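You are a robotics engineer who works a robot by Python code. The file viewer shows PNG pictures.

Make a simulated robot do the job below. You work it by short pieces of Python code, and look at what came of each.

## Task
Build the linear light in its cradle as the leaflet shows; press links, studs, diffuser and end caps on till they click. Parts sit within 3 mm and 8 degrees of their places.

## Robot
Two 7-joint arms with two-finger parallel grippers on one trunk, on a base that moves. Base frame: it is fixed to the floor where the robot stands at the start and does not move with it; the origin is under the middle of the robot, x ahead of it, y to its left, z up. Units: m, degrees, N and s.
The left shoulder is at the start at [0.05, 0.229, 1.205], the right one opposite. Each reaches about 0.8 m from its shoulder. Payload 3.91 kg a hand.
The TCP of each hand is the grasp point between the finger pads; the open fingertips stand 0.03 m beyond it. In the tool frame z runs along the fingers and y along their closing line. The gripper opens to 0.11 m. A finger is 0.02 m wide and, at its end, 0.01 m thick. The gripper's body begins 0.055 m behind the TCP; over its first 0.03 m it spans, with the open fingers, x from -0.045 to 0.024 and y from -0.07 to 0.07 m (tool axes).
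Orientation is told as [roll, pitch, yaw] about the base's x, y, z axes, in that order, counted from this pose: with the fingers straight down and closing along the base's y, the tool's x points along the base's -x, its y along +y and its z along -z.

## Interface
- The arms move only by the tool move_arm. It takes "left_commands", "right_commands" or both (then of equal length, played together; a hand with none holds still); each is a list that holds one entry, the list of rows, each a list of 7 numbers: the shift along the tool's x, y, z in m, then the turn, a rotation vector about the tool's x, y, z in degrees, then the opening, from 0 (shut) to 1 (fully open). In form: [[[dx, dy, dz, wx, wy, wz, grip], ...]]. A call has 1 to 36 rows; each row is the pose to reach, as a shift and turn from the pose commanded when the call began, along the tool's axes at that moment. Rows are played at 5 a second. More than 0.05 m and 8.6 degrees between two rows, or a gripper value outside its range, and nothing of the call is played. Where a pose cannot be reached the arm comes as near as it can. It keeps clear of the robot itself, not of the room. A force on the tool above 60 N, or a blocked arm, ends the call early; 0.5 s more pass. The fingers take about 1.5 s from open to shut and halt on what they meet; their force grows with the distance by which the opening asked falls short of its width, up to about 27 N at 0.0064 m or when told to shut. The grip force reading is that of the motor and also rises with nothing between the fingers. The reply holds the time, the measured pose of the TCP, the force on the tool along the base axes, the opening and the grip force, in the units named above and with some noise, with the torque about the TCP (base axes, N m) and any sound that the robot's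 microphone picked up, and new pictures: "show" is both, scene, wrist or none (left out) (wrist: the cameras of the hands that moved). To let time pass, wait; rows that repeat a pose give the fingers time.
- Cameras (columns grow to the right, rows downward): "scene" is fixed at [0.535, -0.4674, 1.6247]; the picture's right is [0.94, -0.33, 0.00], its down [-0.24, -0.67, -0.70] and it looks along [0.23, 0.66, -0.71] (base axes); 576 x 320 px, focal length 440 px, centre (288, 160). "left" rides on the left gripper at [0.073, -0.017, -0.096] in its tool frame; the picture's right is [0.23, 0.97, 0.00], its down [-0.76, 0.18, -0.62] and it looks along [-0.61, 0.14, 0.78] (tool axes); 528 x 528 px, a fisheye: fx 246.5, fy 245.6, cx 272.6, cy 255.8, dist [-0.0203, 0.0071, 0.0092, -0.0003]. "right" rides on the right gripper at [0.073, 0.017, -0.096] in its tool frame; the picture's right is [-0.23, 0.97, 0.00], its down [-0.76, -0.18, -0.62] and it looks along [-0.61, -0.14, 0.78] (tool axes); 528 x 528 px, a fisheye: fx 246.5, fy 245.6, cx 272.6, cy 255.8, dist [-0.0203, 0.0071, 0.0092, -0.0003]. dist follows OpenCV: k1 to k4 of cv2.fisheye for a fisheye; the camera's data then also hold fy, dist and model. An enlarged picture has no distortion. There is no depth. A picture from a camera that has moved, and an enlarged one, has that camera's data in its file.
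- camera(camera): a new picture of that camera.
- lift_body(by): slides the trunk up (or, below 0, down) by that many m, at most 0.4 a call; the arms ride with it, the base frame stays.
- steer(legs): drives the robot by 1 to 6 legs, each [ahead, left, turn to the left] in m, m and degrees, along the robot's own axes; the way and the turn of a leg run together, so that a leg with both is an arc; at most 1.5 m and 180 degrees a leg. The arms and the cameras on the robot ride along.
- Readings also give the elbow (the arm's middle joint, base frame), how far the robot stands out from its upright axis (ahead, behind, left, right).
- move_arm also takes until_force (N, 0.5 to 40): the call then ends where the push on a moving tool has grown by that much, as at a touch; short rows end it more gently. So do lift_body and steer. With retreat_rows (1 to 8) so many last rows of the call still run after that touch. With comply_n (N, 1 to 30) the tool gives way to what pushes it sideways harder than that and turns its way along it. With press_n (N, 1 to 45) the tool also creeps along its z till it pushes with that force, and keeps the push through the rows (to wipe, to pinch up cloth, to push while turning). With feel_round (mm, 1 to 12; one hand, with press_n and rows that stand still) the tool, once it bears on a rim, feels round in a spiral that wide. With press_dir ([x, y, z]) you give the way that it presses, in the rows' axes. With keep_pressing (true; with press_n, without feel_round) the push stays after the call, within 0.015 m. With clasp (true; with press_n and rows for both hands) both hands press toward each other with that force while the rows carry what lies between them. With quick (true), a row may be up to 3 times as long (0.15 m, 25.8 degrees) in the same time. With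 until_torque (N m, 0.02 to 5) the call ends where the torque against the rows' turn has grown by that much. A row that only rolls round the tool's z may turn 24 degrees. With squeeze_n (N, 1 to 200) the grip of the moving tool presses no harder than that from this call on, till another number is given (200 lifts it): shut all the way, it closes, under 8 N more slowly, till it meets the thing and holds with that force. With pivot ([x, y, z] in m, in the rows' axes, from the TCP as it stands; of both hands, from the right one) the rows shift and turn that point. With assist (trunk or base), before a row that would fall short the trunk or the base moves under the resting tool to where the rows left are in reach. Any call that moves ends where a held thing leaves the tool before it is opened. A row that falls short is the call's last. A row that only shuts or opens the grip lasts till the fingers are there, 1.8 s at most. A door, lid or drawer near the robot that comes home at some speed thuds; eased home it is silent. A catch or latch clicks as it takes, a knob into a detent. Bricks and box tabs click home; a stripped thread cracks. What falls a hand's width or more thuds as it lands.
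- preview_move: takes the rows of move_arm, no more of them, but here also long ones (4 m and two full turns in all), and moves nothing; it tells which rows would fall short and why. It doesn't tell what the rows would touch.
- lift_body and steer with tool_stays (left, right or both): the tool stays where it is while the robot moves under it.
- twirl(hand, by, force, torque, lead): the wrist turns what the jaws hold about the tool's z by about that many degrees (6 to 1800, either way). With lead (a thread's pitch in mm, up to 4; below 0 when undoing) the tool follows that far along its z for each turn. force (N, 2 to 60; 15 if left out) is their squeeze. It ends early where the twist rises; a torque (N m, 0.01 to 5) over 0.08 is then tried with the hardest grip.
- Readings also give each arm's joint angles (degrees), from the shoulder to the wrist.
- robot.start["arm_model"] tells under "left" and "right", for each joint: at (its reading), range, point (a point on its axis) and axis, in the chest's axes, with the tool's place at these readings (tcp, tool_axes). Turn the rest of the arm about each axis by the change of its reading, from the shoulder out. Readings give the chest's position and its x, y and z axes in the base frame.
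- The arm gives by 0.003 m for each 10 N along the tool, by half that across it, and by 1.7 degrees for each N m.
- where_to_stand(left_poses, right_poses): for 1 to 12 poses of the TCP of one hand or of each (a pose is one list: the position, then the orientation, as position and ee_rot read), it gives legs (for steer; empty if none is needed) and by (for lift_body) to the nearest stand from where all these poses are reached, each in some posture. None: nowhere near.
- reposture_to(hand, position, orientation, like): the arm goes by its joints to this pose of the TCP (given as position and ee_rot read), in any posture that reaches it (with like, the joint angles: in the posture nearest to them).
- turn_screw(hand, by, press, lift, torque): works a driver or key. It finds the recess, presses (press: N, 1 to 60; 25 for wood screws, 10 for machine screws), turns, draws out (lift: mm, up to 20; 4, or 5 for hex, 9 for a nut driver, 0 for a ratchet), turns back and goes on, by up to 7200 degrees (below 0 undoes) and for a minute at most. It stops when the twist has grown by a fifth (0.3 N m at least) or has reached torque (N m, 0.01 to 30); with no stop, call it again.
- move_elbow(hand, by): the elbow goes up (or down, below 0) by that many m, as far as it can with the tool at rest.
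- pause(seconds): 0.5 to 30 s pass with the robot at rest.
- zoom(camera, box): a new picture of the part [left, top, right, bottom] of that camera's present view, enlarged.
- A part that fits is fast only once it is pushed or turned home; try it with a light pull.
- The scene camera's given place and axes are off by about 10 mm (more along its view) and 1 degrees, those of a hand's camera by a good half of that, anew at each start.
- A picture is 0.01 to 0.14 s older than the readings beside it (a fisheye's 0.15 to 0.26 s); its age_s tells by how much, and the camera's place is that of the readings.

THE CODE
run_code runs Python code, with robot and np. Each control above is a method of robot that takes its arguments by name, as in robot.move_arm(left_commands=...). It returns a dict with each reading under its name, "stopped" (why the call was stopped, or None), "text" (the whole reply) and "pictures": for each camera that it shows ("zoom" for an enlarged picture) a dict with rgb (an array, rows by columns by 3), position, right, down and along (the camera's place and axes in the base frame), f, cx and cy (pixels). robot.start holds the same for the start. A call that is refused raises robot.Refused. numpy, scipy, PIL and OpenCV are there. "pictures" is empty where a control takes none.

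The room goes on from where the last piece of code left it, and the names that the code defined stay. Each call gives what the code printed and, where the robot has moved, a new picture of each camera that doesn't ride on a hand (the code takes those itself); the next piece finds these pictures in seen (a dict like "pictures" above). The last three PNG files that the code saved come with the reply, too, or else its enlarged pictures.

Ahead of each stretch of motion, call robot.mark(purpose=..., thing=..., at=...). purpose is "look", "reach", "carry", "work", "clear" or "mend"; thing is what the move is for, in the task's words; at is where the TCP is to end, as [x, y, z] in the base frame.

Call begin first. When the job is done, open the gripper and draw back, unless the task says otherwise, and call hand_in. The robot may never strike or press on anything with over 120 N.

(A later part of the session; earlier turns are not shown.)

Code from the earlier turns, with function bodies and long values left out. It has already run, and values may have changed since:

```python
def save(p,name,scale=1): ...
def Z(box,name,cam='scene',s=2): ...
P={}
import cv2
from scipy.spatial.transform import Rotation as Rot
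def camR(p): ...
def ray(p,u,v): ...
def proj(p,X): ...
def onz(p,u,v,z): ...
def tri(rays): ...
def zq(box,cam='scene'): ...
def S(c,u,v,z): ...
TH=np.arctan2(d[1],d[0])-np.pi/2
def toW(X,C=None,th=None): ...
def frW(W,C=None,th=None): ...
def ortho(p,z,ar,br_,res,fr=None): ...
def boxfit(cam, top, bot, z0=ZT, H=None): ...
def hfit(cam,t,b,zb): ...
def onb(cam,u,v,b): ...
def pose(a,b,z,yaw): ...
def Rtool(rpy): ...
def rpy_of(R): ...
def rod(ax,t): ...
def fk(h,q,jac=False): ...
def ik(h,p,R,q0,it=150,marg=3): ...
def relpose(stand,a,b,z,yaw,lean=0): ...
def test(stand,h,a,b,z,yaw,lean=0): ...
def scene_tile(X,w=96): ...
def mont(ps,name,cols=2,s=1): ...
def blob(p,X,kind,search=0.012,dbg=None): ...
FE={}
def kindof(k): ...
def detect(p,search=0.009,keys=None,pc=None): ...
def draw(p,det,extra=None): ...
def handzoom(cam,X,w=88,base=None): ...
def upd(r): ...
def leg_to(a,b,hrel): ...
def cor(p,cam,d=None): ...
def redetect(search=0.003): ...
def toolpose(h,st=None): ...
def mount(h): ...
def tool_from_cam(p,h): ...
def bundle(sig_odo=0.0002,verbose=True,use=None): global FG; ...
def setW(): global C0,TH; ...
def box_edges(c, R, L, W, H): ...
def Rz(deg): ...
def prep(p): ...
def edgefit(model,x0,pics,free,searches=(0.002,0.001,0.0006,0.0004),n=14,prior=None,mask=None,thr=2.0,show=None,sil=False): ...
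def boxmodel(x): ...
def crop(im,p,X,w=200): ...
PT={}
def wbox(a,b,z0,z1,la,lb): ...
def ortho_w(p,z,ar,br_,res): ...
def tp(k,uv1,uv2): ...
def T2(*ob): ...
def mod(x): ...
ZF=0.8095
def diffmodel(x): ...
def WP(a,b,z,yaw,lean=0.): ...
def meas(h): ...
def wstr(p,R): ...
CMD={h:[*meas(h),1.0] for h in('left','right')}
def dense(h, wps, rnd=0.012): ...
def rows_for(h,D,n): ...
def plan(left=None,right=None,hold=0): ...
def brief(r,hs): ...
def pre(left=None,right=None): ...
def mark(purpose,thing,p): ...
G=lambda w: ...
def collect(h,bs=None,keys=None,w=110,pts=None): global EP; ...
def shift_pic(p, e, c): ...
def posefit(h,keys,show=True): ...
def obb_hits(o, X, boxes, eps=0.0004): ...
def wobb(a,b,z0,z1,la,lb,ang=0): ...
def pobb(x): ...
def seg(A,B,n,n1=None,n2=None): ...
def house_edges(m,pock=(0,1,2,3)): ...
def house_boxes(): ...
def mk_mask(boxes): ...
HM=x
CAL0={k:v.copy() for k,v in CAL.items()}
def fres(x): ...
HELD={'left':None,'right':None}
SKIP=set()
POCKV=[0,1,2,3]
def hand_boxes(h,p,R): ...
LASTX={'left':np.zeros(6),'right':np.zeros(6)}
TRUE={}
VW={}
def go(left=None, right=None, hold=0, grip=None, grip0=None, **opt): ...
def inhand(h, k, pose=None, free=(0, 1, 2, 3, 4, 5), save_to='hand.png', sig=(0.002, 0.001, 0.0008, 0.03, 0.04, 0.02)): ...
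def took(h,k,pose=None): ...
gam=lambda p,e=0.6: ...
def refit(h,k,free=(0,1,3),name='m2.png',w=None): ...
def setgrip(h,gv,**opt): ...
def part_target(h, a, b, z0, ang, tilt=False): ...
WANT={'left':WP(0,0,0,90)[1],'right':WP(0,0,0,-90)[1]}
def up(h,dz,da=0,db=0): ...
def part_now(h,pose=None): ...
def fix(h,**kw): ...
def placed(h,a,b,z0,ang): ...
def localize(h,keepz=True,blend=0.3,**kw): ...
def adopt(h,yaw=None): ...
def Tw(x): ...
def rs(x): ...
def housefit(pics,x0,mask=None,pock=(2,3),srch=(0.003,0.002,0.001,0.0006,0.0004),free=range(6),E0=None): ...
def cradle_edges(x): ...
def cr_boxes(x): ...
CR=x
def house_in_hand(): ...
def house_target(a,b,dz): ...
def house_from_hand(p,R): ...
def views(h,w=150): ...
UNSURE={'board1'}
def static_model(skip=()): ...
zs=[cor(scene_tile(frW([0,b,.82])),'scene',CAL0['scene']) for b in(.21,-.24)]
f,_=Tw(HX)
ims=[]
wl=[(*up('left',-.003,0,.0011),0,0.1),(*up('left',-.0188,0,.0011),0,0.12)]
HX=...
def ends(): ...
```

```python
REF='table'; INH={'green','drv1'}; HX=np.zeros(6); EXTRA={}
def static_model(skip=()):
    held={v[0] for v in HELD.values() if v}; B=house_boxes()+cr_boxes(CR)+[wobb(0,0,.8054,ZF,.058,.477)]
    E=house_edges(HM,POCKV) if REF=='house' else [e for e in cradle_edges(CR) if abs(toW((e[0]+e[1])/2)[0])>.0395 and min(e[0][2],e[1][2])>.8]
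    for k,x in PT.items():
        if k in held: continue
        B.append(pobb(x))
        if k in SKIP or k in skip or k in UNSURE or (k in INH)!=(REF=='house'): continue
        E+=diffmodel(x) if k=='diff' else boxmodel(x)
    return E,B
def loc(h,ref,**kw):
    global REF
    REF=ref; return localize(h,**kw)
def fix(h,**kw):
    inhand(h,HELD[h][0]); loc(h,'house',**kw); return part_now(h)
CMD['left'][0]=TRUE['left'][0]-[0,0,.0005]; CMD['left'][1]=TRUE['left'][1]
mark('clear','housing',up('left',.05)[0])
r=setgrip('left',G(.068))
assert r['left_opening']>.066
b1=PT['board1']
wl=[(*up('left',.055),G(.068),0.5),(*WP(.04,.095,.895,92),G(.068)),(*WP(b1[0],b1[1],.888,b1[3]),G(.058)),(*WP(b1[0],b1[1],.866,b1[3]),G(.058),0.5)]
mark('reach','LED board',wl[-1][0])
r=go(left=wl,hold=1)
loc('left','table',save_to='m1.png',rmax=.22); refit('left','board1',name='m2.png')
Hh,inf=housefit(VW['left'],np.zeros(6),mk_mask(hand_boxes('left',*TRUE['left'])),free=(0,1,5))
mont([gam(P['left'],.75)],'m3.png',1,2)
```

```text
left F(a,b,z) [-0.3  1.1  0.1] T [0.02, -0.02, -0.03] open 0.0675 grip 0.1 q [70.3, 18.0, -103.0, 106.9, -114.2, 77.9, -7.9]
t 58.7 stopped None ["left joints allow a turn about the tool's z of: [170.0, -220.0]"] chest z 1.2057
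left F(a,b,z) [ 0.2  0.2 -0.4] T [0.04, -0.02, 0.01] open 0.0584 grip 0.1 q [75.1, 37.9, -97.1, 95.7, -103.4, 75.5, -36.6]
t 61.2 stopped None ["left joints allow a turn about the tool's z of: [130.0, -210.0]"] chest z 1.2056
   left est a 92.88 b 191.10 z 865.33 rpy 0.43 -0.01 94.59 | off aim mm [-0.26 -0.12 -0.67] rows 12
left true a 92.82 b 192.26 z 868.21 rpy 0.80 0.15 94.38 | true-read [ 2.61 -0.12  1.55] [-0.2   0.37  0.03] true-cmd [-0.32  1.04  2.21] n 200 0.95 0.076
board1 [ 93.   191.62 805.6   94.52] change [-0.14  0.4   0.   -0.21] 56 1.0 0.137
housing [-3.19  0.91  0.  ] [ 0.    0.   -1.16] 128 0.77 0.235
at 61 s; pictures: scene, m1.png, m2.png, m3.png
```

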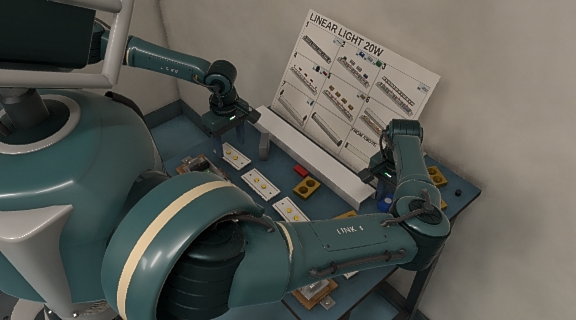

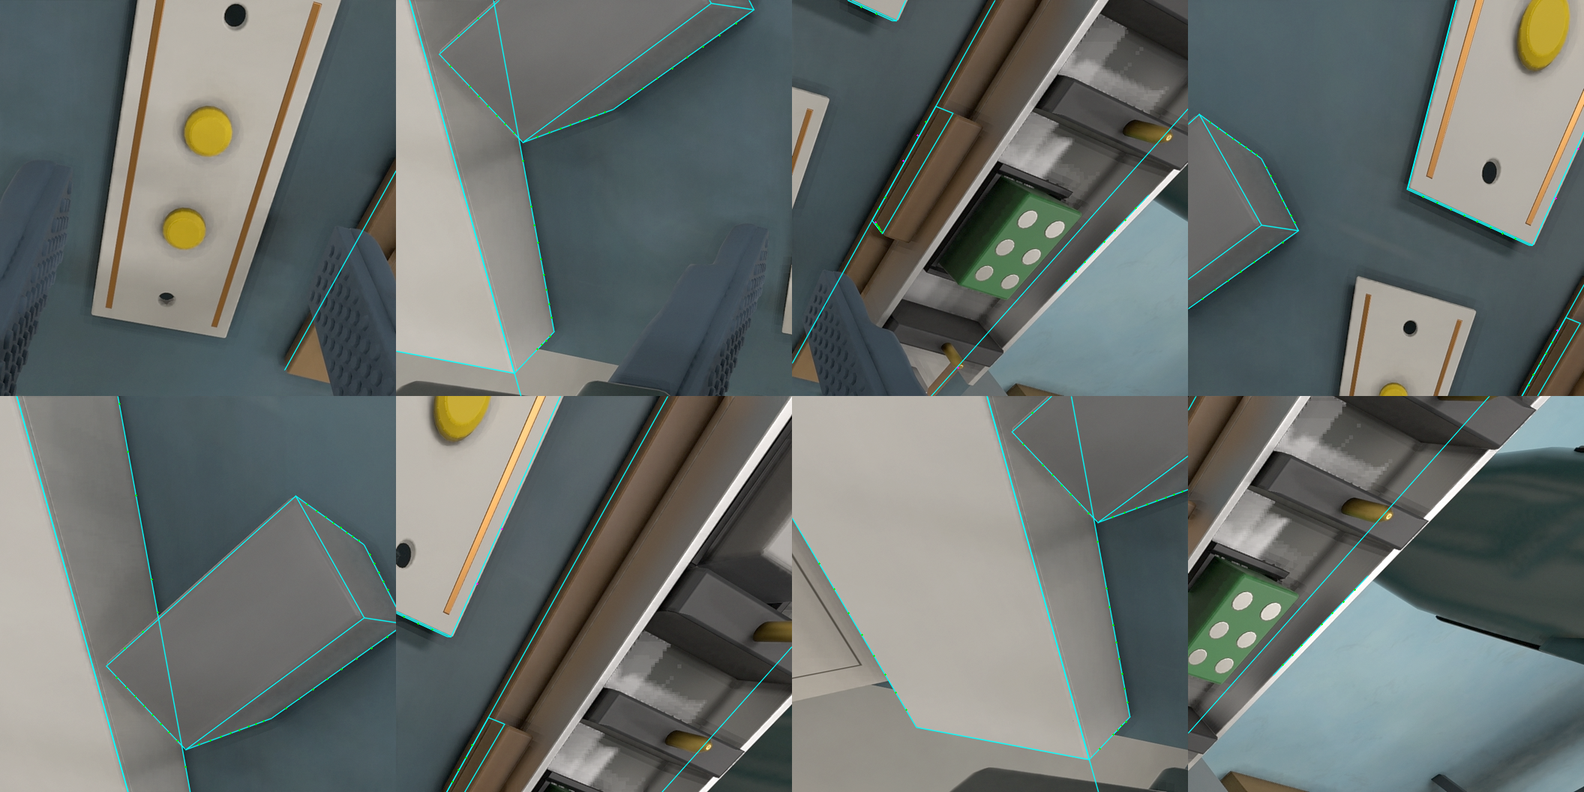

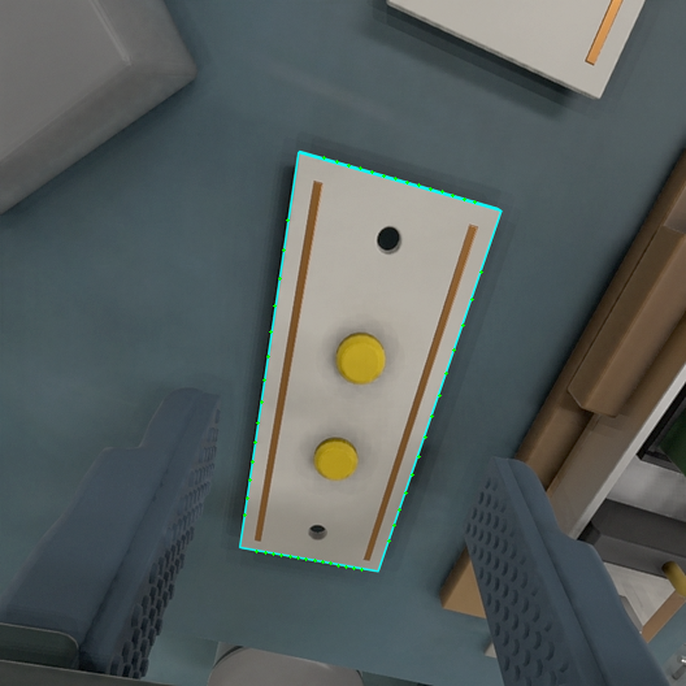

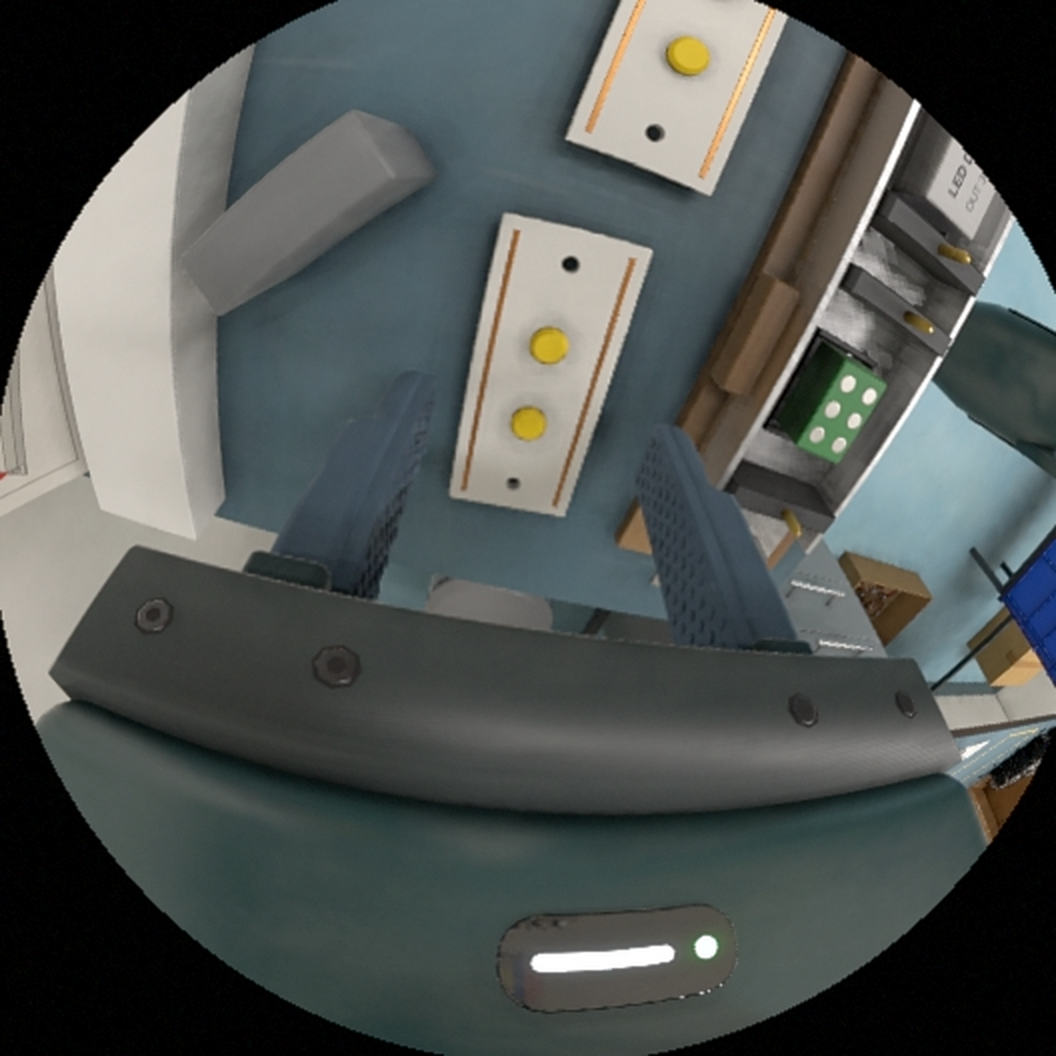

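```python
def static_model(skip=()):
    held={v[0] for v in HELD.values() if v}; B=house_boxes()+cr_boxes(CR)+[wobb(0,0,.8054,ZF,.058,.477)]
    E=house_edges(HM,POCKV) if REF=='house' else []
    for k,x in PT.items():
        if k in held: continue
        B.append(pobb(x))
        if k in SKIP or k in skip or k in UNSURE or (k in INH)!=(REF=='house'): continue
        E+=diffmodel(x) if k=='diff' else boxmodel(x)
    return E,B
UNSURE.clear()
loc('left','table',save_to=None,rmax=.22,skip=['board1']); refit('left','board1',name=None)
z=cor(scene_tile(frW([0,.21,.81])),'scene',CAL0['scene'])
uv=blob(z,FE['pin1'],'pin',.006); print('pin1 by scene',((toW(onz(z,*uv,FE['pin1'][2]))-toW(FE['pin1']))*1e3).round(2))
for k in('pin2','pin3'):
    for v in VW['left']:
        uv=blob(v,FE[k],'pin',.005)
        if uv: print(k,((toW(onz(v,*uv,FE[k][2]))-toW(FE[k]))*1e3).round(2))
g0=PT['green'].copy(); refit('left','green',free=(0,1,2,3),name='m1.png'); PT['green']=g0
loc('right','table',skip=['blue'],save_to=None,setcmd=False); refit('right','blue',name='m2.png')
```

```text
left true a 92.56 b 192.28 z 867.32 rpy 0.46 0.24 94.45 | true-read [ 2.36 -0.11  0.67] [-0.27  0.02  0.1 ] true-cmd [0.09 0.11 1.32] n 167 1.0 0.061
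board1 [ 93.17 191.43 805.6   94.62] change [ 0.17 -0.2   0.    0.1 ] 56 1.0 0.025
pin1 by scene [0.05 0.11 0.  ]
pin2 [-0.57  0.47  0.  ]
pin2 [-0.47  0.47  0.  ]
pin2 [-0.47  0.46  0.  ]
green [  4.16 157.4  811.11  89.91] change [ 4.16 -0.1   1.61 -0.09] 42 1.0 0.035
right true a 276.81 b -179.99 z 836.23 rpy -0.11 -0.10 2.39 | true-read [ 2.33 -1.12 -2.22] [-0.   -0.09  0.08] true-cmd [-0.17  0.05  0.23] n 332 0.99 0.092
blue [ 277.03 -179.96  797.66    2.68] change [0.14 0.11 0.   0.03] 70 1.0 0.056
at 61 s; pictures: m1.png, m2.png
```

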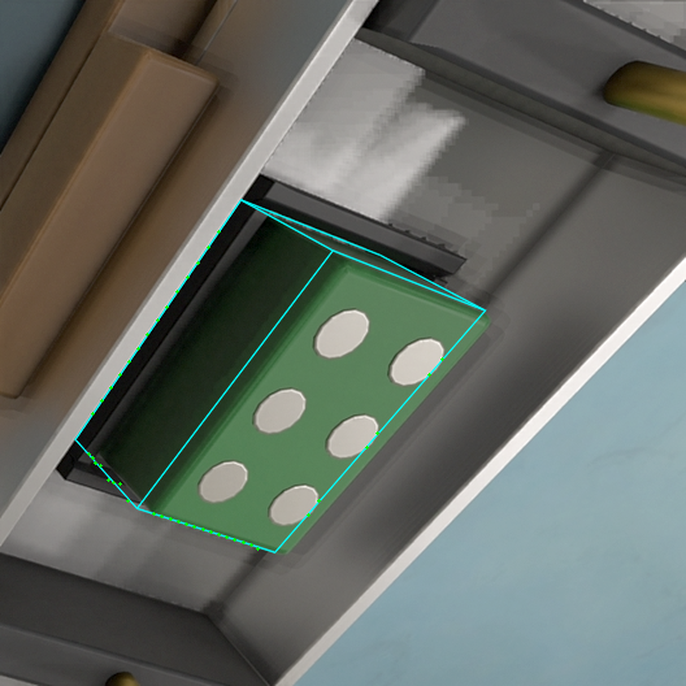

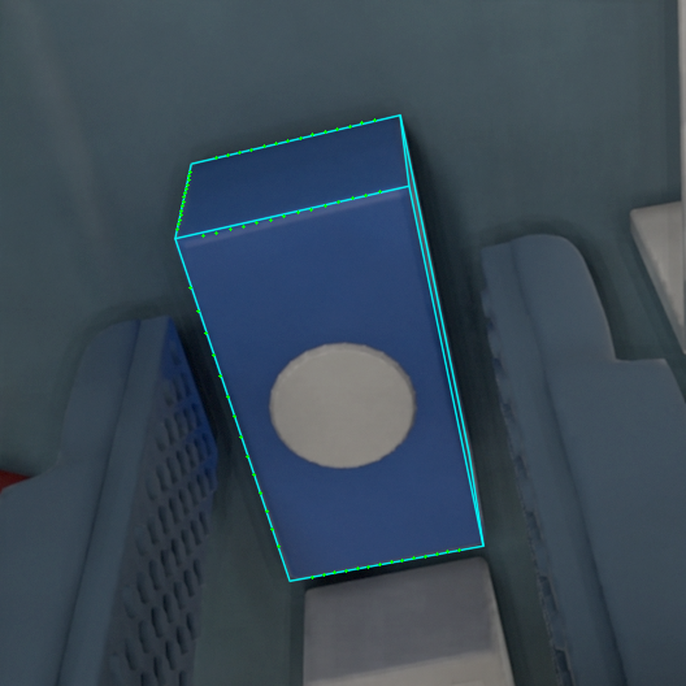

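```python
def overlay(z,Es,s=1.3,e=.7):
    im=cv2.resize(gam(z,e),None,fx=s,fy=s,interpolation=cv2.INTER_CUBIC)
    for A,B,n1,n2 in Es:
        v=z['position']-(A+B)/2
        if n1 is None or max(n1@v,n2@v)>0:
            uv=(proj(z,[A,B])*s-0.5)*16; cv2.line(im,tuple(int(t) for t in uv[0]),tuple(int(t) for t in uv[1]),(255,0,255),1,cv2.LINE_AA,4)
    return im
def tz(h,X,w):
    p,R=tool_from_cam(P[h],h); return shift_pic(cor(handzoom(h,X,w,shift_pic(cor(P[h],h),LASTX[h],p)),h),LASTX[h],p)
mont([overlay(tz('left',frW([0,.1575,.825]),88),boxmodel(PT['green']))],'m3.png',1)
bl=PT['blue']; CMD['right'][:2]=[TRUE['right'][0].copy(),CMD['right'][1]]
mark('reach','blue sensor',WP(bl[0],bl[1],.8397,bl[3])[0])
r=go(right=[(*WP(bl[0],bl[1],.8397,bl[3]),G(.034),0.3)])
r=setgrip('right',0,squeeze_n=15)
assert .022<r['right_opening']<.025
loc('right','table',skip=['blue'],save_to=None,keepz=False); took('right','blue',TRUE['right']); inhand('right','blue')
wr=[(*up('right',.05),0,0.7),(*WP(.12,-.175,.902,-55),0),(*part_target('right',0,-.1575,.860,90),0),(*part_target('right',0,-.1575,.835,90),0,0.4)]
pre(right=wr)
```

```text
right F(a,b,z) [0.6 0.2 0.1] T [0.01, 0.02, 0.01] open 0.0336 grip 0.1 q [67.3, 31.3, -82.0, 62.3, -105.7, 77.6, -139.6]
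t 62.0 stopped None ["right joints allow a turn about the tool's z of: [320.0, -30.0]"] chest z 1.2056
   right est a 277.52 b -181.52 z 839.79 rpy -0.19 -0.13 2.39 | off aim mm [ 0.49 -1.56  0.09] rows 3
right F(a,b,z) [ 1.2 -0.7 -0.7] T [0.01, 0.01, -0.02] open 0.0232 grip 15.7 q [67.3, 31.3, -82.0, 62.3, -105.6, 77.6, -140.1]
t 63.2 stopped None ["right joints allow a turn about the tool's z of: [320.0, -30.0]"] chest z 1.2056
right true a 277.27 b -180.42 z 839.97 rpy -0.10 -0.09 2.89 | true-read [ 2.94 -2.26 -1.81] [ 0.02 -0.05 -0.05] true-cmd [ 0.24 -0.46  0.27] n 341 0.99 0.095
blue in hand c [ 0.36  0.08 32.65] moved [ 0.1  -0.44 -0.19] [-0.29  0.55 -0.24] n 69 1.0 0.02
18 every row is in reach
at 63 s; pictures: scene, m3.png, hand.png
```

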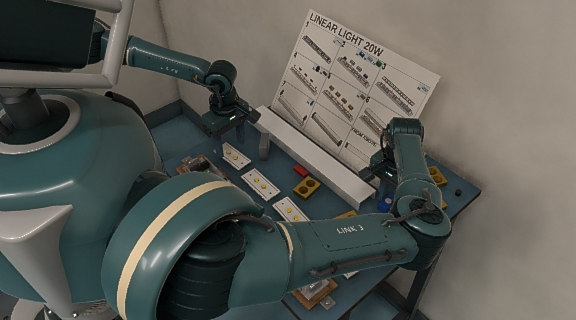

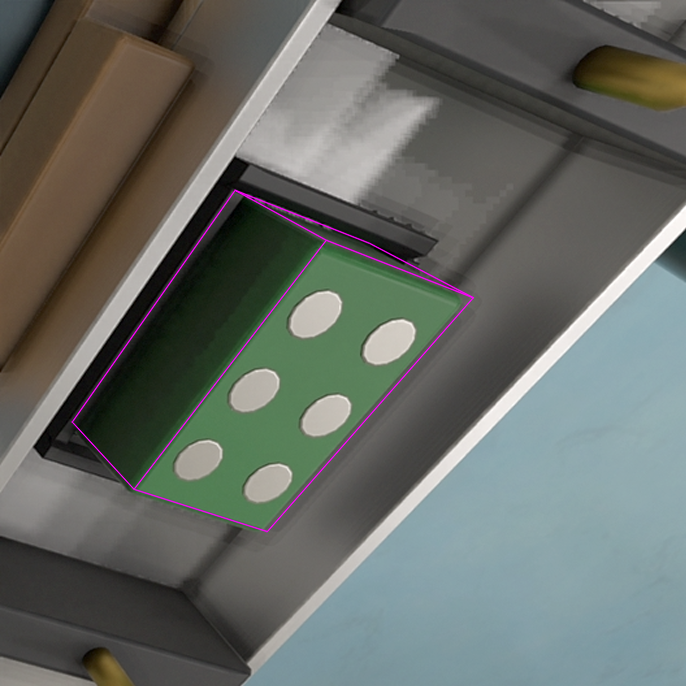

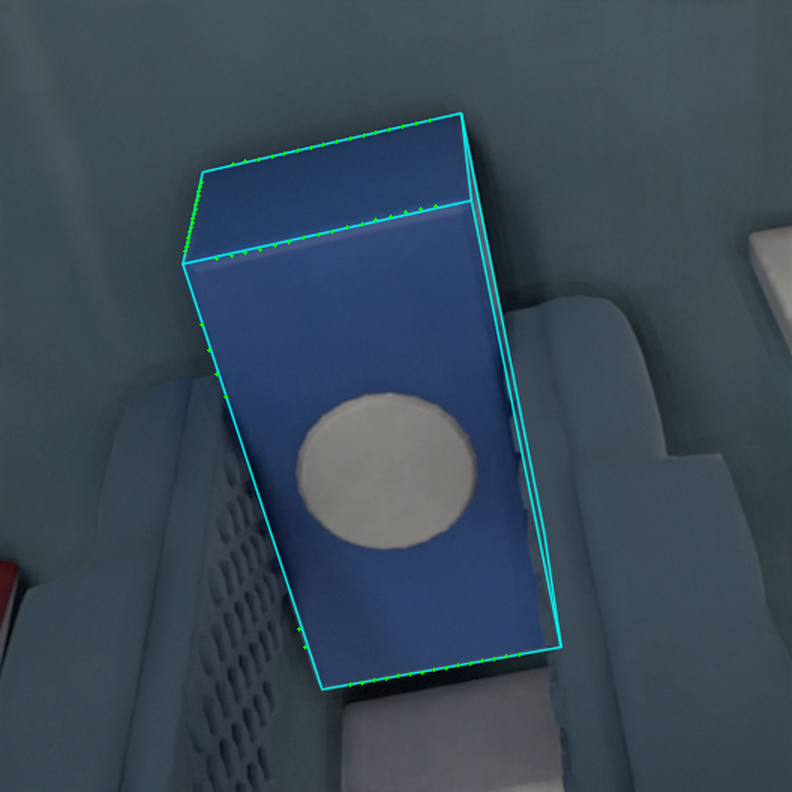

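```python
mark('carry','blue sensor',part_target('right',0,-.1575,ZF,90)[0])
r=go(right=wr); fix('right',save_to='m1.png')
```

```text
right F(a,b,z) [ 0.6 -0.6 -0.4] T [-0.01, 0.0, 0.01] open 0.0231 grip 15.8 q [51.6, 49.6, -79.7, 130.9, -121.2, 91.0, 0.1]
t 67.3 stopped None ["right joints allow a turn about the tool's z of: [190.0, -180.0]"] chest z 1.2056
   right est a 0.79 b -159.61 z 877.16 rpy 0.11 0.19 -90.07 | off aim mm [ 0.94 -1.64  0.04] rows 18
blue in hand c [ 0.28 -0.   33.04] moved [-0.08 -0.08  0.39] [ 0.29 -1.63  0.44] n 59 1.0 0.028
right true a -0.39 b -156.24 z 878.12 rpy -0.05 0.03 -90.12 | true-read [ 1.76  1.11 -0.85] [-0.14  0.12 -0.11] true-cmd [-0.24  1.73  1.  ] n 151 0.94 0.043
   blue bottom centre [  -0.42 -156.1   835.61] roll,pitch,yaw [  0.04  -0.97 -90.53]
at 67 s; pictures: scene, hand.png, m1.png
```

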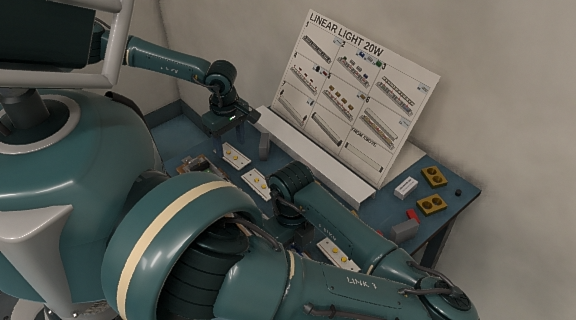

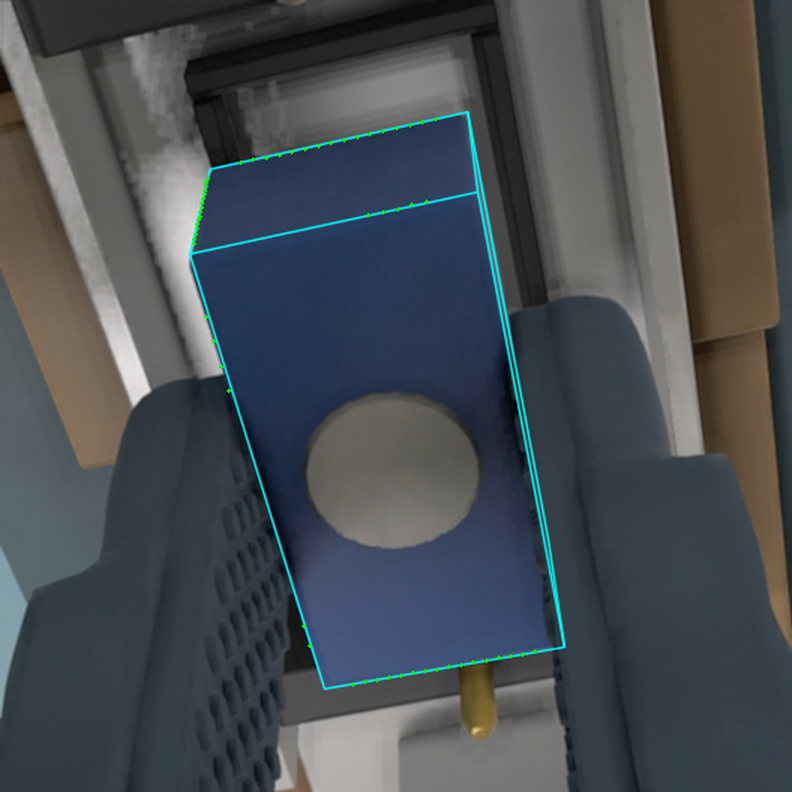

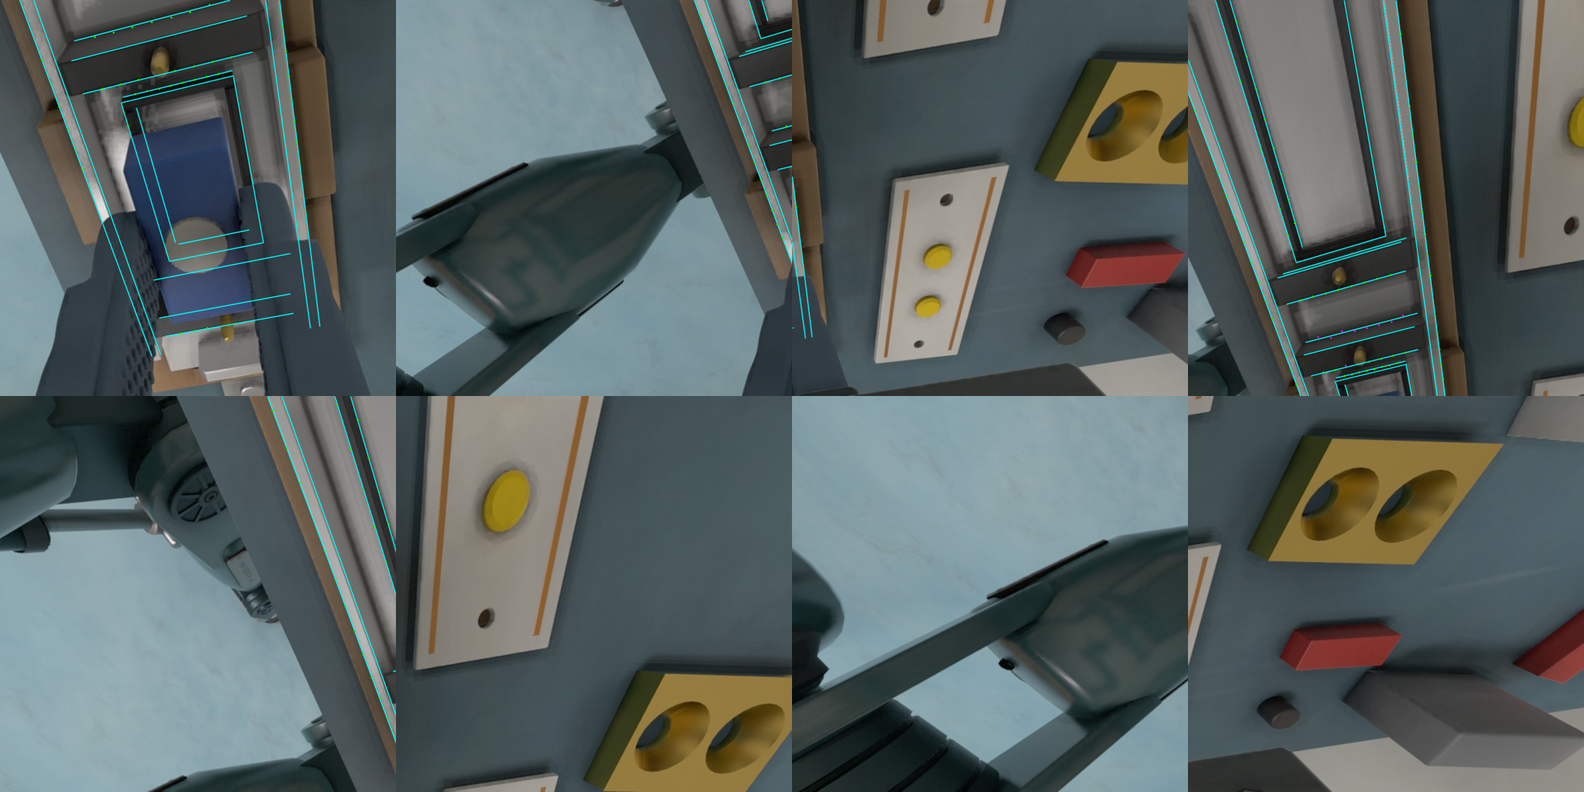

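```python
k,c,Rr=HELD['right']; e=Rot.from_matrix(Rr@np.diag([-1,1,-1.]).T).as_rotvec() ; print(np.degrees(e))
HELD['right']=(k,np.array([.00030,.00004,.0328]),Rot.from_rotvec([0,0,e[2]]).as_matrix()@np.diag([-1,1,-1.]) if abs(e[2])<.1 else Rr)
wr=[(*part_target('right',0,-.1575,.826,90),0,0.3),(*part_target('right',0,-.1575,ZF+.0012,90),0,0.25)]
r=go(right=wr,until_force=5)
loc('right','house',save_to='m1.png',setcmd=False,guess=wr[-1][:2]); part_now('right')
if r['stopped'] is None and abs(r['right_wrist_force'][2])<2.5:
    mark('clear','blue sensor',up('right',.03)[0])
    r=setgrip('right',G(.0285))
    p,R=meas('right'); mont([gam(handzoom('right',p+R@np.array([0,0,.03]),130,cor(P['right'],'right')))],'m2.png',1,1.6)
```

```text
[-0.0923 -0.9956  0.4119]
right F(a,b,z) [0.6 0.1 0.5] T [0.01, 0.01, 0.01] open 0.0231 grip 16.2 q [49.3, 49.5, -81.5, 128.5, -124.5, 88.1, -1.5]
t 68.9 stopped None ["right joints allow a turn about the tool's z of: [200.0, -180.0]"] chest z 1.2056
   right est a -0.88 b -157.16 z 853.83 rpy -0.06 0.02 -89.62 | off aim mm [-0.84  0.64  0.86] rows 5
right true a 0.29 b -158.47 z 853.93 rpy 0.09 0.04 -89.57 | true-read [ 2.93 -0.2  -0.75] [-0.12 -0.04 -0.06] true-cmd [ 0.33 -0.67  0.96] n 148 0.93 0.045
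   blue bottom centre [   0.4  -158.14  811.66] roll,pitch,yaw [  0.09   0.04 -89.98]
right F(a,b,z) [0.8 0.  0.4] T [0.02, 0.0, -0.01] open 0.0283 grip 0.1 q [49.3, 49.5, -81.5, 128.5, -124.6, 88.1, -1.6]
t 69.5 stopped None ["right joints allow a turn about the tool's z of: [200.0, -180.0]"] chest z 1.2056
at 70 s; pictures: scene, m1.png, m2.png
```

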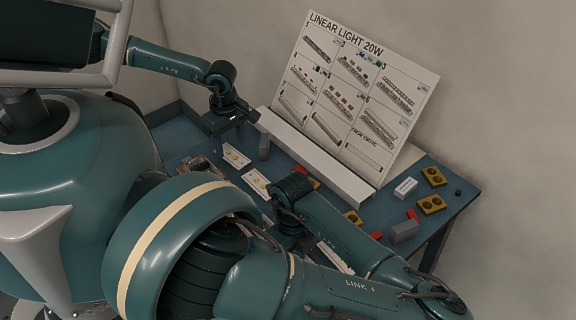

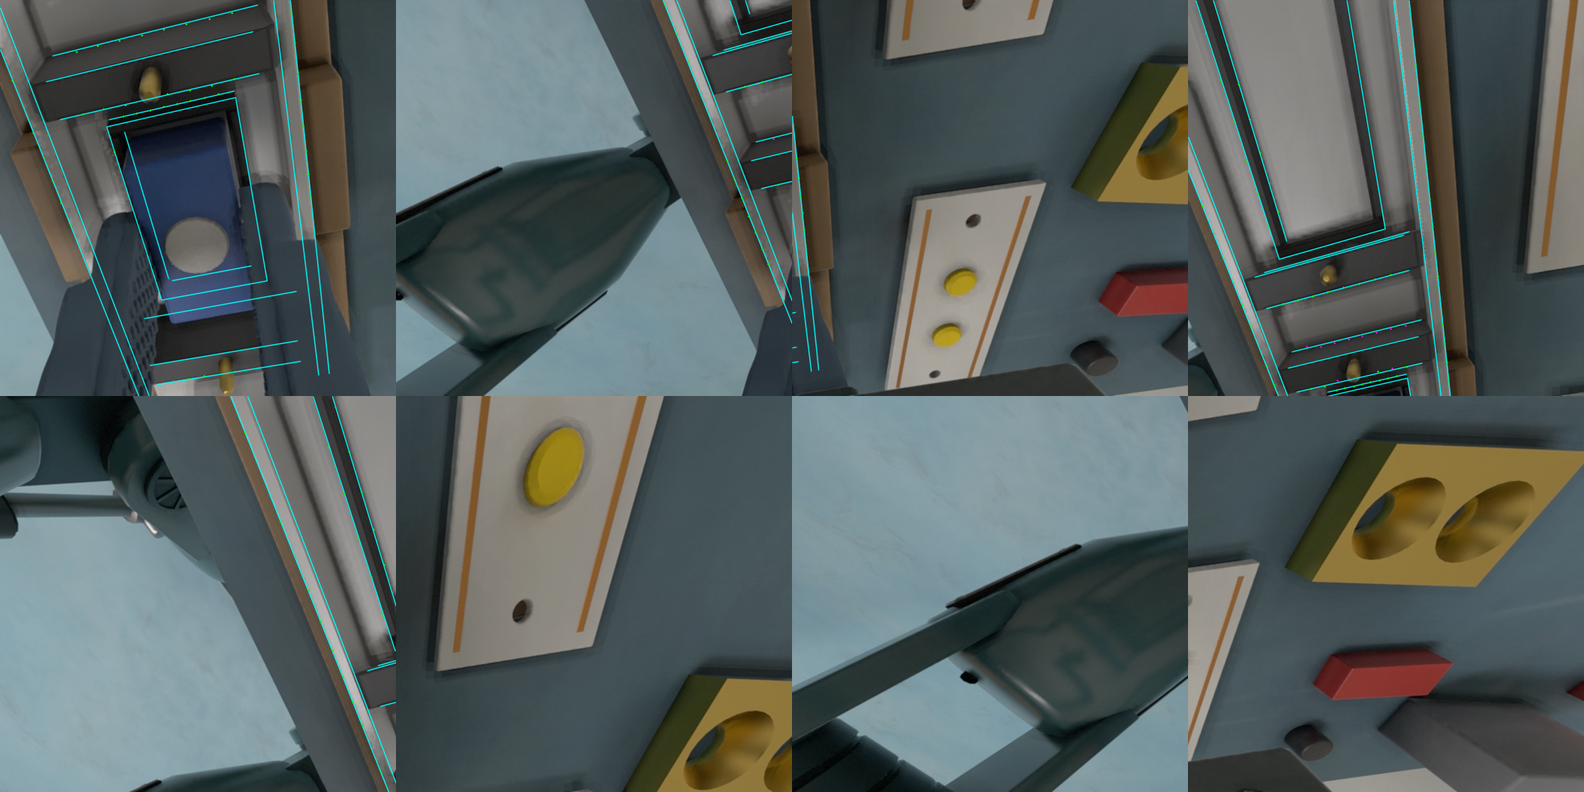

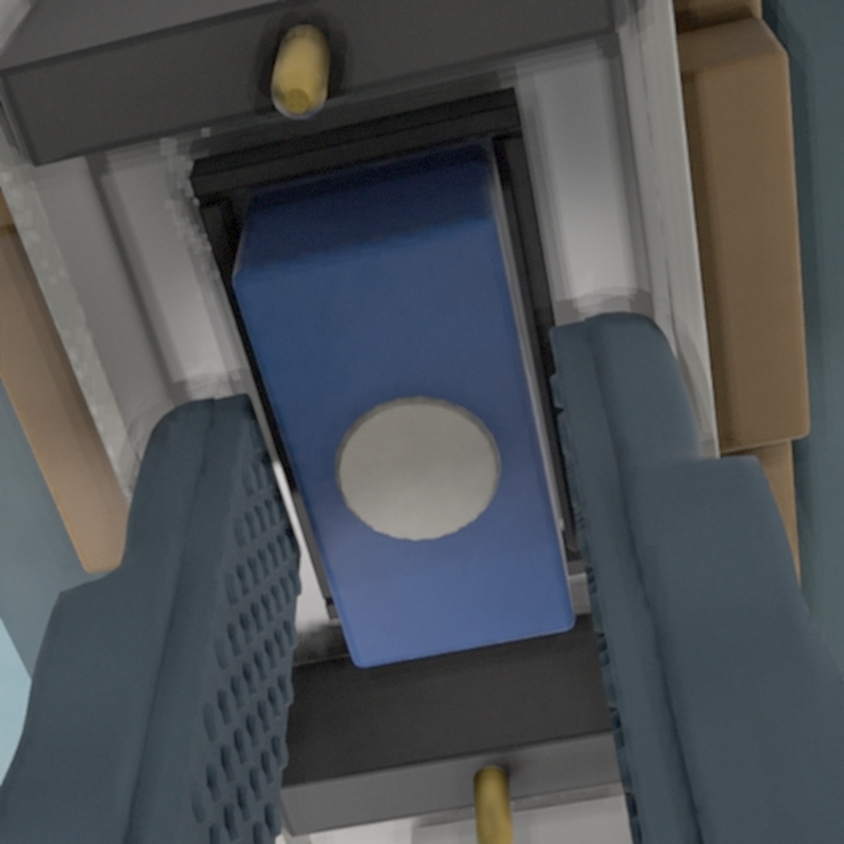

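```python
_rf=rows_for
def rows_for(h,D,n):
    rows=_rf(h,D,n); last=CMD[h][2]
    for j,r_ in enumerate(rows):   # no tiny changes of the opening between rows
        if abs(r_[6]-last)<G(.0035) and j<len(rows)-1 and abs(r_[6]-rows[-1][6])>1e-6: r_[6]=float(last)
        if abs(r_[6]-rows[-1][6])<G(.0035) and abs(r_[6]-last)>1e-9: r_[6]=rows[-1][6]
        last=r_[6]
    return rows
def rise(h,dz=.03,sp=.4):
    r=go(**{h:[(*up(h,dz),CMD[h][2],sp)]}); F=r[h+'_wrist_force']; Tq=r[h+'_torque']
    assert F[2]>-1.8 and np.linalg.norm(Tq)<.1, 'load on the hand'
    return r
placed('right',0,-.1575,ZF,90); SKIP.add('blue'); INH.add('blue'); POCKV.remove(3)
r=rise('right',.03)
loc('right','house',save_to=None)
mont([overlay(tz('right',frW([0,-.1575,.82]),110),boxmodel(PT['blue']))],'m1.png',1)
# leaflet plane from its two top corners and bottom edge
Sx=cor(P['S7'],'scene',CAL0['scene'])
def onb2(pc,u,v,b):
    o,d=ray(pc,u,v); o2=toW(o); d2=toW(o+d)-o2; return o2+d2*(b-o2[1])/d2[1]
t1,t2=onb2(Sx,212,6,.289),onb2(Sx,432,120.5,-.1312); print(t1,t2,(t2[0]-.302)/(t2[2]-.7994))
def tipWP(a,b,ztip,yaw,lean):
    p,R=WP(a,b,ztip,yaw,lean); return p-R[:,2]*.03,R
d=PT['drv2']; dirv=np.array([np.cos(np.radians(d[3])),np.sin(np.radians(d[3]))]); gp=d[:2]-.012*dirv
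g2=tipWP(gp[0],gp[1],.8098,d[3]-180,-12)
for x in(-.045,.024):
    for y in(-.07,-.052):
        for z in(-.055,-.085):
            w=toW(g2[0]+g2[1]@np.array([x,y,z])); print(x,y,z,w,'gap to leaflet face',round(.302+.555*(w[2]-.7994)-w[0],4))
hov=(g2[0]+[0,0,.035],g2[1])
wr=[(*WP(.02,-.16,.91,-98),G(.0285)),(*WP(.25,-.185,.92,-165,-8),G(.036)),(g2[0]+[0,0,.06],g2[1],G(.036)),(*hov,G(.036),.5)]
pre(right=wr+[(*g2,G(.036))])
```

```text
right F(a,b,z) [ 0.5 -0.1 -1.1] T [0.02, 0.02, -0.02] open 0.0283 grip 0.0 q [52.0, 50.0, -79.0, 131.5, -120.3, 91.6, -0.4]
t 70.6 stopped None ["right joints allow a turn about the tool's z of: [190.0, -180.0]"] chest z 1.2056
   right est a 1.13 b -157.23 z 883.88 rpy 0.11 0.07 -89.61 | off aim mm [1.17 0.57 0.91] rows 4
right true a 0.70 b -157.69 z 880.22 rpy -0.01 0.04 -89.59 | true-read [ 2.5  -0.66 -4.41] [-0.15  0.09 -0.05] true-cmd [ 0.74  0.11 -2.75] n 138 0.91 0.045
[0.4512 0.289  1.0604] [ 0.4532 -0.1312  1.0588] 0.5826135836323816
-0.045 -0.07 -0.055 [ 0.2696 -0.1129  0.8836] gap to leaflet face 0.0791
-0.045 -0.07 -0.085 [ 0.2634 -0.1133  0.9129] gap to leaflet face 0.1017
-0.045 -0.052 -0.055 [ 0.2707 -0.1308  0.8836] gap to leaflet face 0.078
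-0.045 -0.052 -0.085 [ 0.2645 -0.1312  0.9129] gap to leaflet face 0.1005
0.024 -0.07 -0.055 [ 0.3369 -0.1086  0.8979] gap to leaflet face 0.0198
0.024 -0.07 -0.085 [ 0.3307 -0.109   0.9273] gap to leaflet face 0.0423
0.024 -0.052 -0.055 [ 0.3381 -0.1266  0.8979] gap to leaflet face 0.0186
0.024 -0.052 -0.085 [ 0.3318 -0.127   0.9273] gap to leaflet face 0.0411
17 every row is in reach
at 71 s; pictures: scene, m1.png
```

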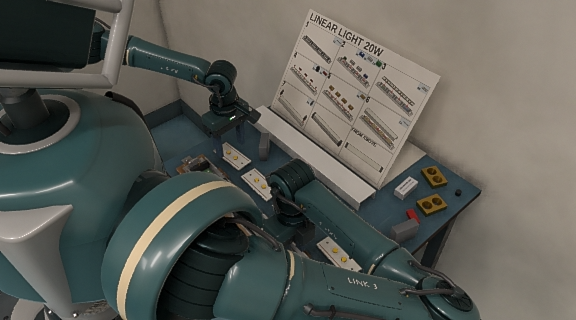

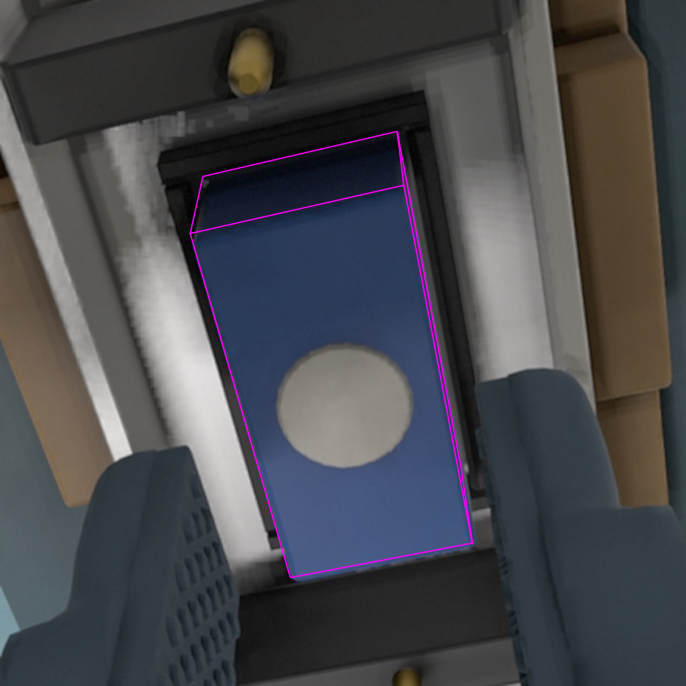

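```python
mark('reach','second LED driver',g2[0])
r=go(right=wr)
loc('right','table',skip=['drv2'],save_to='m1.png',rmax=.2); refit('right','drv2',name='m2.png')
```

```text
right F(a,b,z) [ 0.3  0.6 -0.4] T [0.03, -0.01, 0.03] open 0.0359 grip 0.1 q [62.3, 29.1, -64.7, 60.8, -122.8, 77.8, 35.9]
t 74.1 stopped None ["right joints allow a turn about the tool's z of: [150.0, -210.0]"] chest z 1.206
   right est a 328.70 b -181.15 z 871.01 rpy 0.07 11.71 -176.80 | off aim mm [-0.61 -1.9  -3.14] rows 16
right true a 330.18 b -181.15 z 878.33 rpy -0.23 11.65 -176.88 | true-read [ 3.98 -0.67  2.91] [ 0.14  0.16 -0.07] true-cmd [ 0.87 -1.9   4.19] n 215 0.87 0.101
drv2 [ 347.01 -178.11  797.35    3.46] change [-0.49 -0.    0.   -0.13] 28 1.0 0.004
at 74 s; pictures: scene, m1.png, m2.png
```

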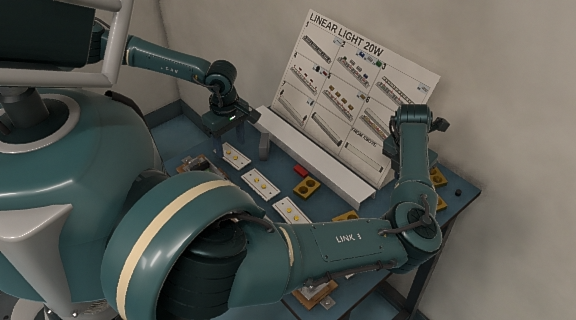

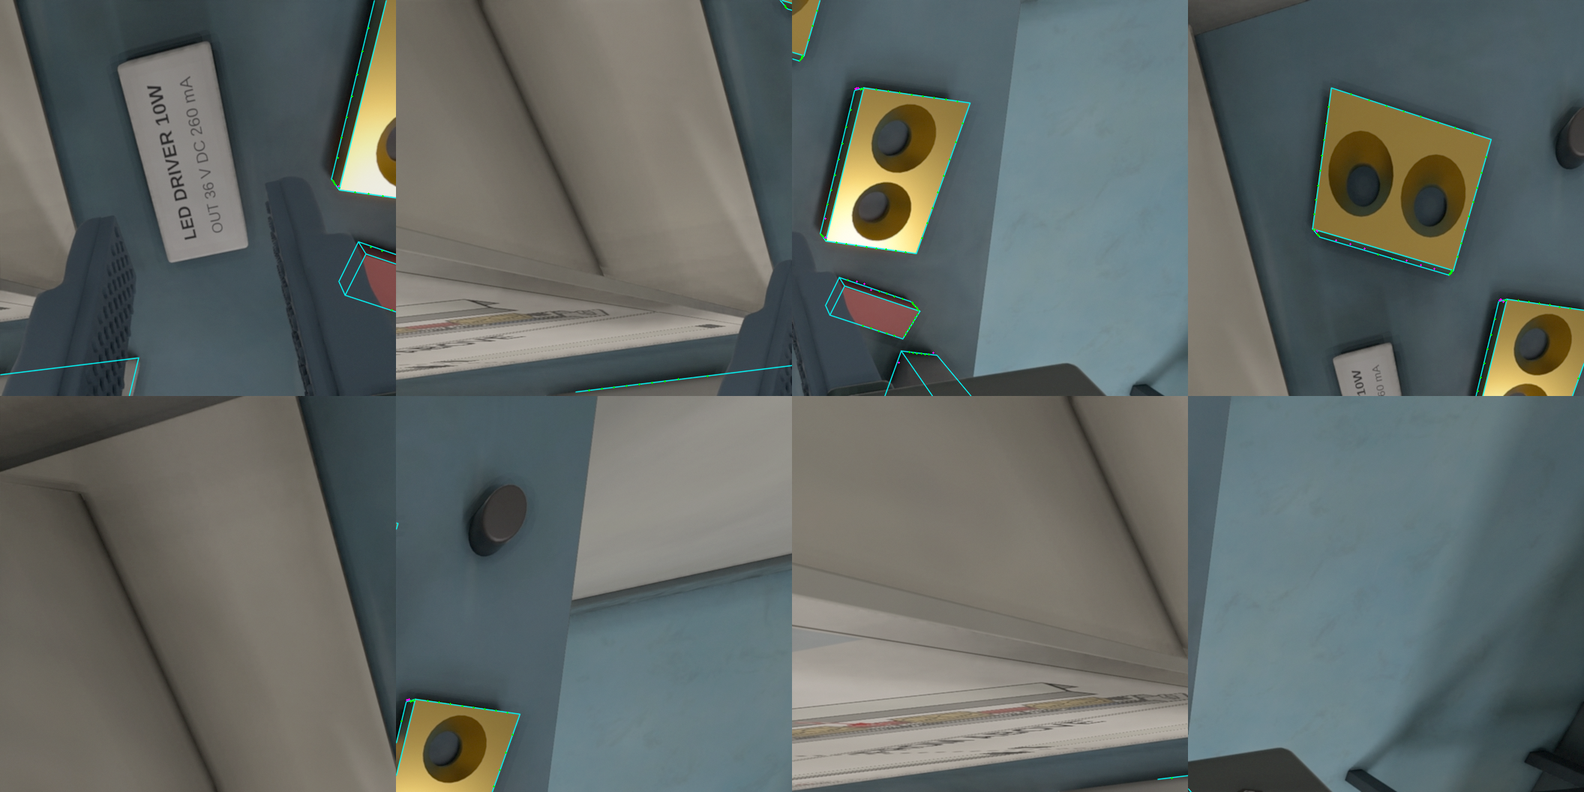

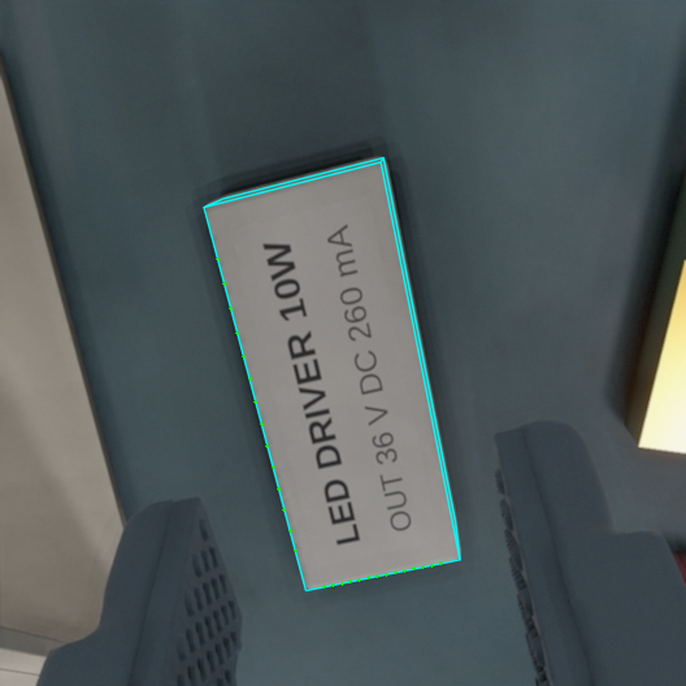

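```python
d=PT['drv2']; d[6]=.0192; gp=d[:2]-.012*dirv; g2=tipWP(gp[0],gp[1],.8098,d[3]-180,-12)
r=go(right=[(*g2,G(.036),.3)],until_force=4)
assert r['stopped'] is None
r=setgrip('right',0,squeeze_n=20)
assert .023<r['right_opening']<.027
loc('right','table',skip=['drv2'],save_to=None,keepz=False,rmax=.2); took('right','drv2',TRUE['right']); print(HELD['right'][1]); inhand('right','drv2',sig=(.001,.001,.0005,.01,.01,.01))
WANT['right']=WP(0,0,0,-90,-12)[1]
wr=[(*up('right',.05,-.005),0,0.6),(*WP(.25,-.185,.905,-165,-12),0),(*WP(.08,-.09,.905,-105,-12),0),(*part_target('right',0,-.0525,.860,90),0),(*part_target('right',0,-.0525,.836,90),0,0.4)]
pre(right=wr+[(*part_target('right',0,-.0525,ZF,90),0,0.4)])
```

```text
right F(a,b,z) [0.1 0.4 0.8] T [-0.01, -0.02, 0.04] open 0.0359 grip 0.2 q [60.0, 27.1, -65.8, 57.1, -124.1, 73.3, 34.9]
t 76.0 stopped None ["right joints allow a turn about the tool's z of: [150.0, -210.0]"] chest z 1.206
   right est a 327.98 b -178.73 z 843.97 rpy 0.03 11.86 -176.30 | off aim mm [-0.83  0.5   4.82] rows 5
right F(a,b,z) [-0.1 -0.8 -1.2] T [-0.02, 0.03, -0.01] open 0.025 grip 15.8 q [60.0, 27.1, -65.8, 57.1, -124.1, 73.3, 34.9]
t 77.3 stopped None ["right joints allow a turn about the tool's z of: [150.0, -210.0]"] chest z 1.206
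right true a 328.82 b -178.58 z 839.31 rpy 0.26 11.95 -176.33 | true-read [ 4.77 -0.43 -1.81] [-0.04  0.09 -0.15] true-cmd [0.01 0.65 0.17] n 220 0.96 0.059
[0.0111 0.0005 0.0354]
drv2 in hand c [11.55 -0.33 35.45] moved [ 0.45 -0.86  0.02] [ 0.04  0.01 -0.31] n 25 1.0 0.016
19 every row is in reach
at 77 s; pictures: scene, hand.png
```

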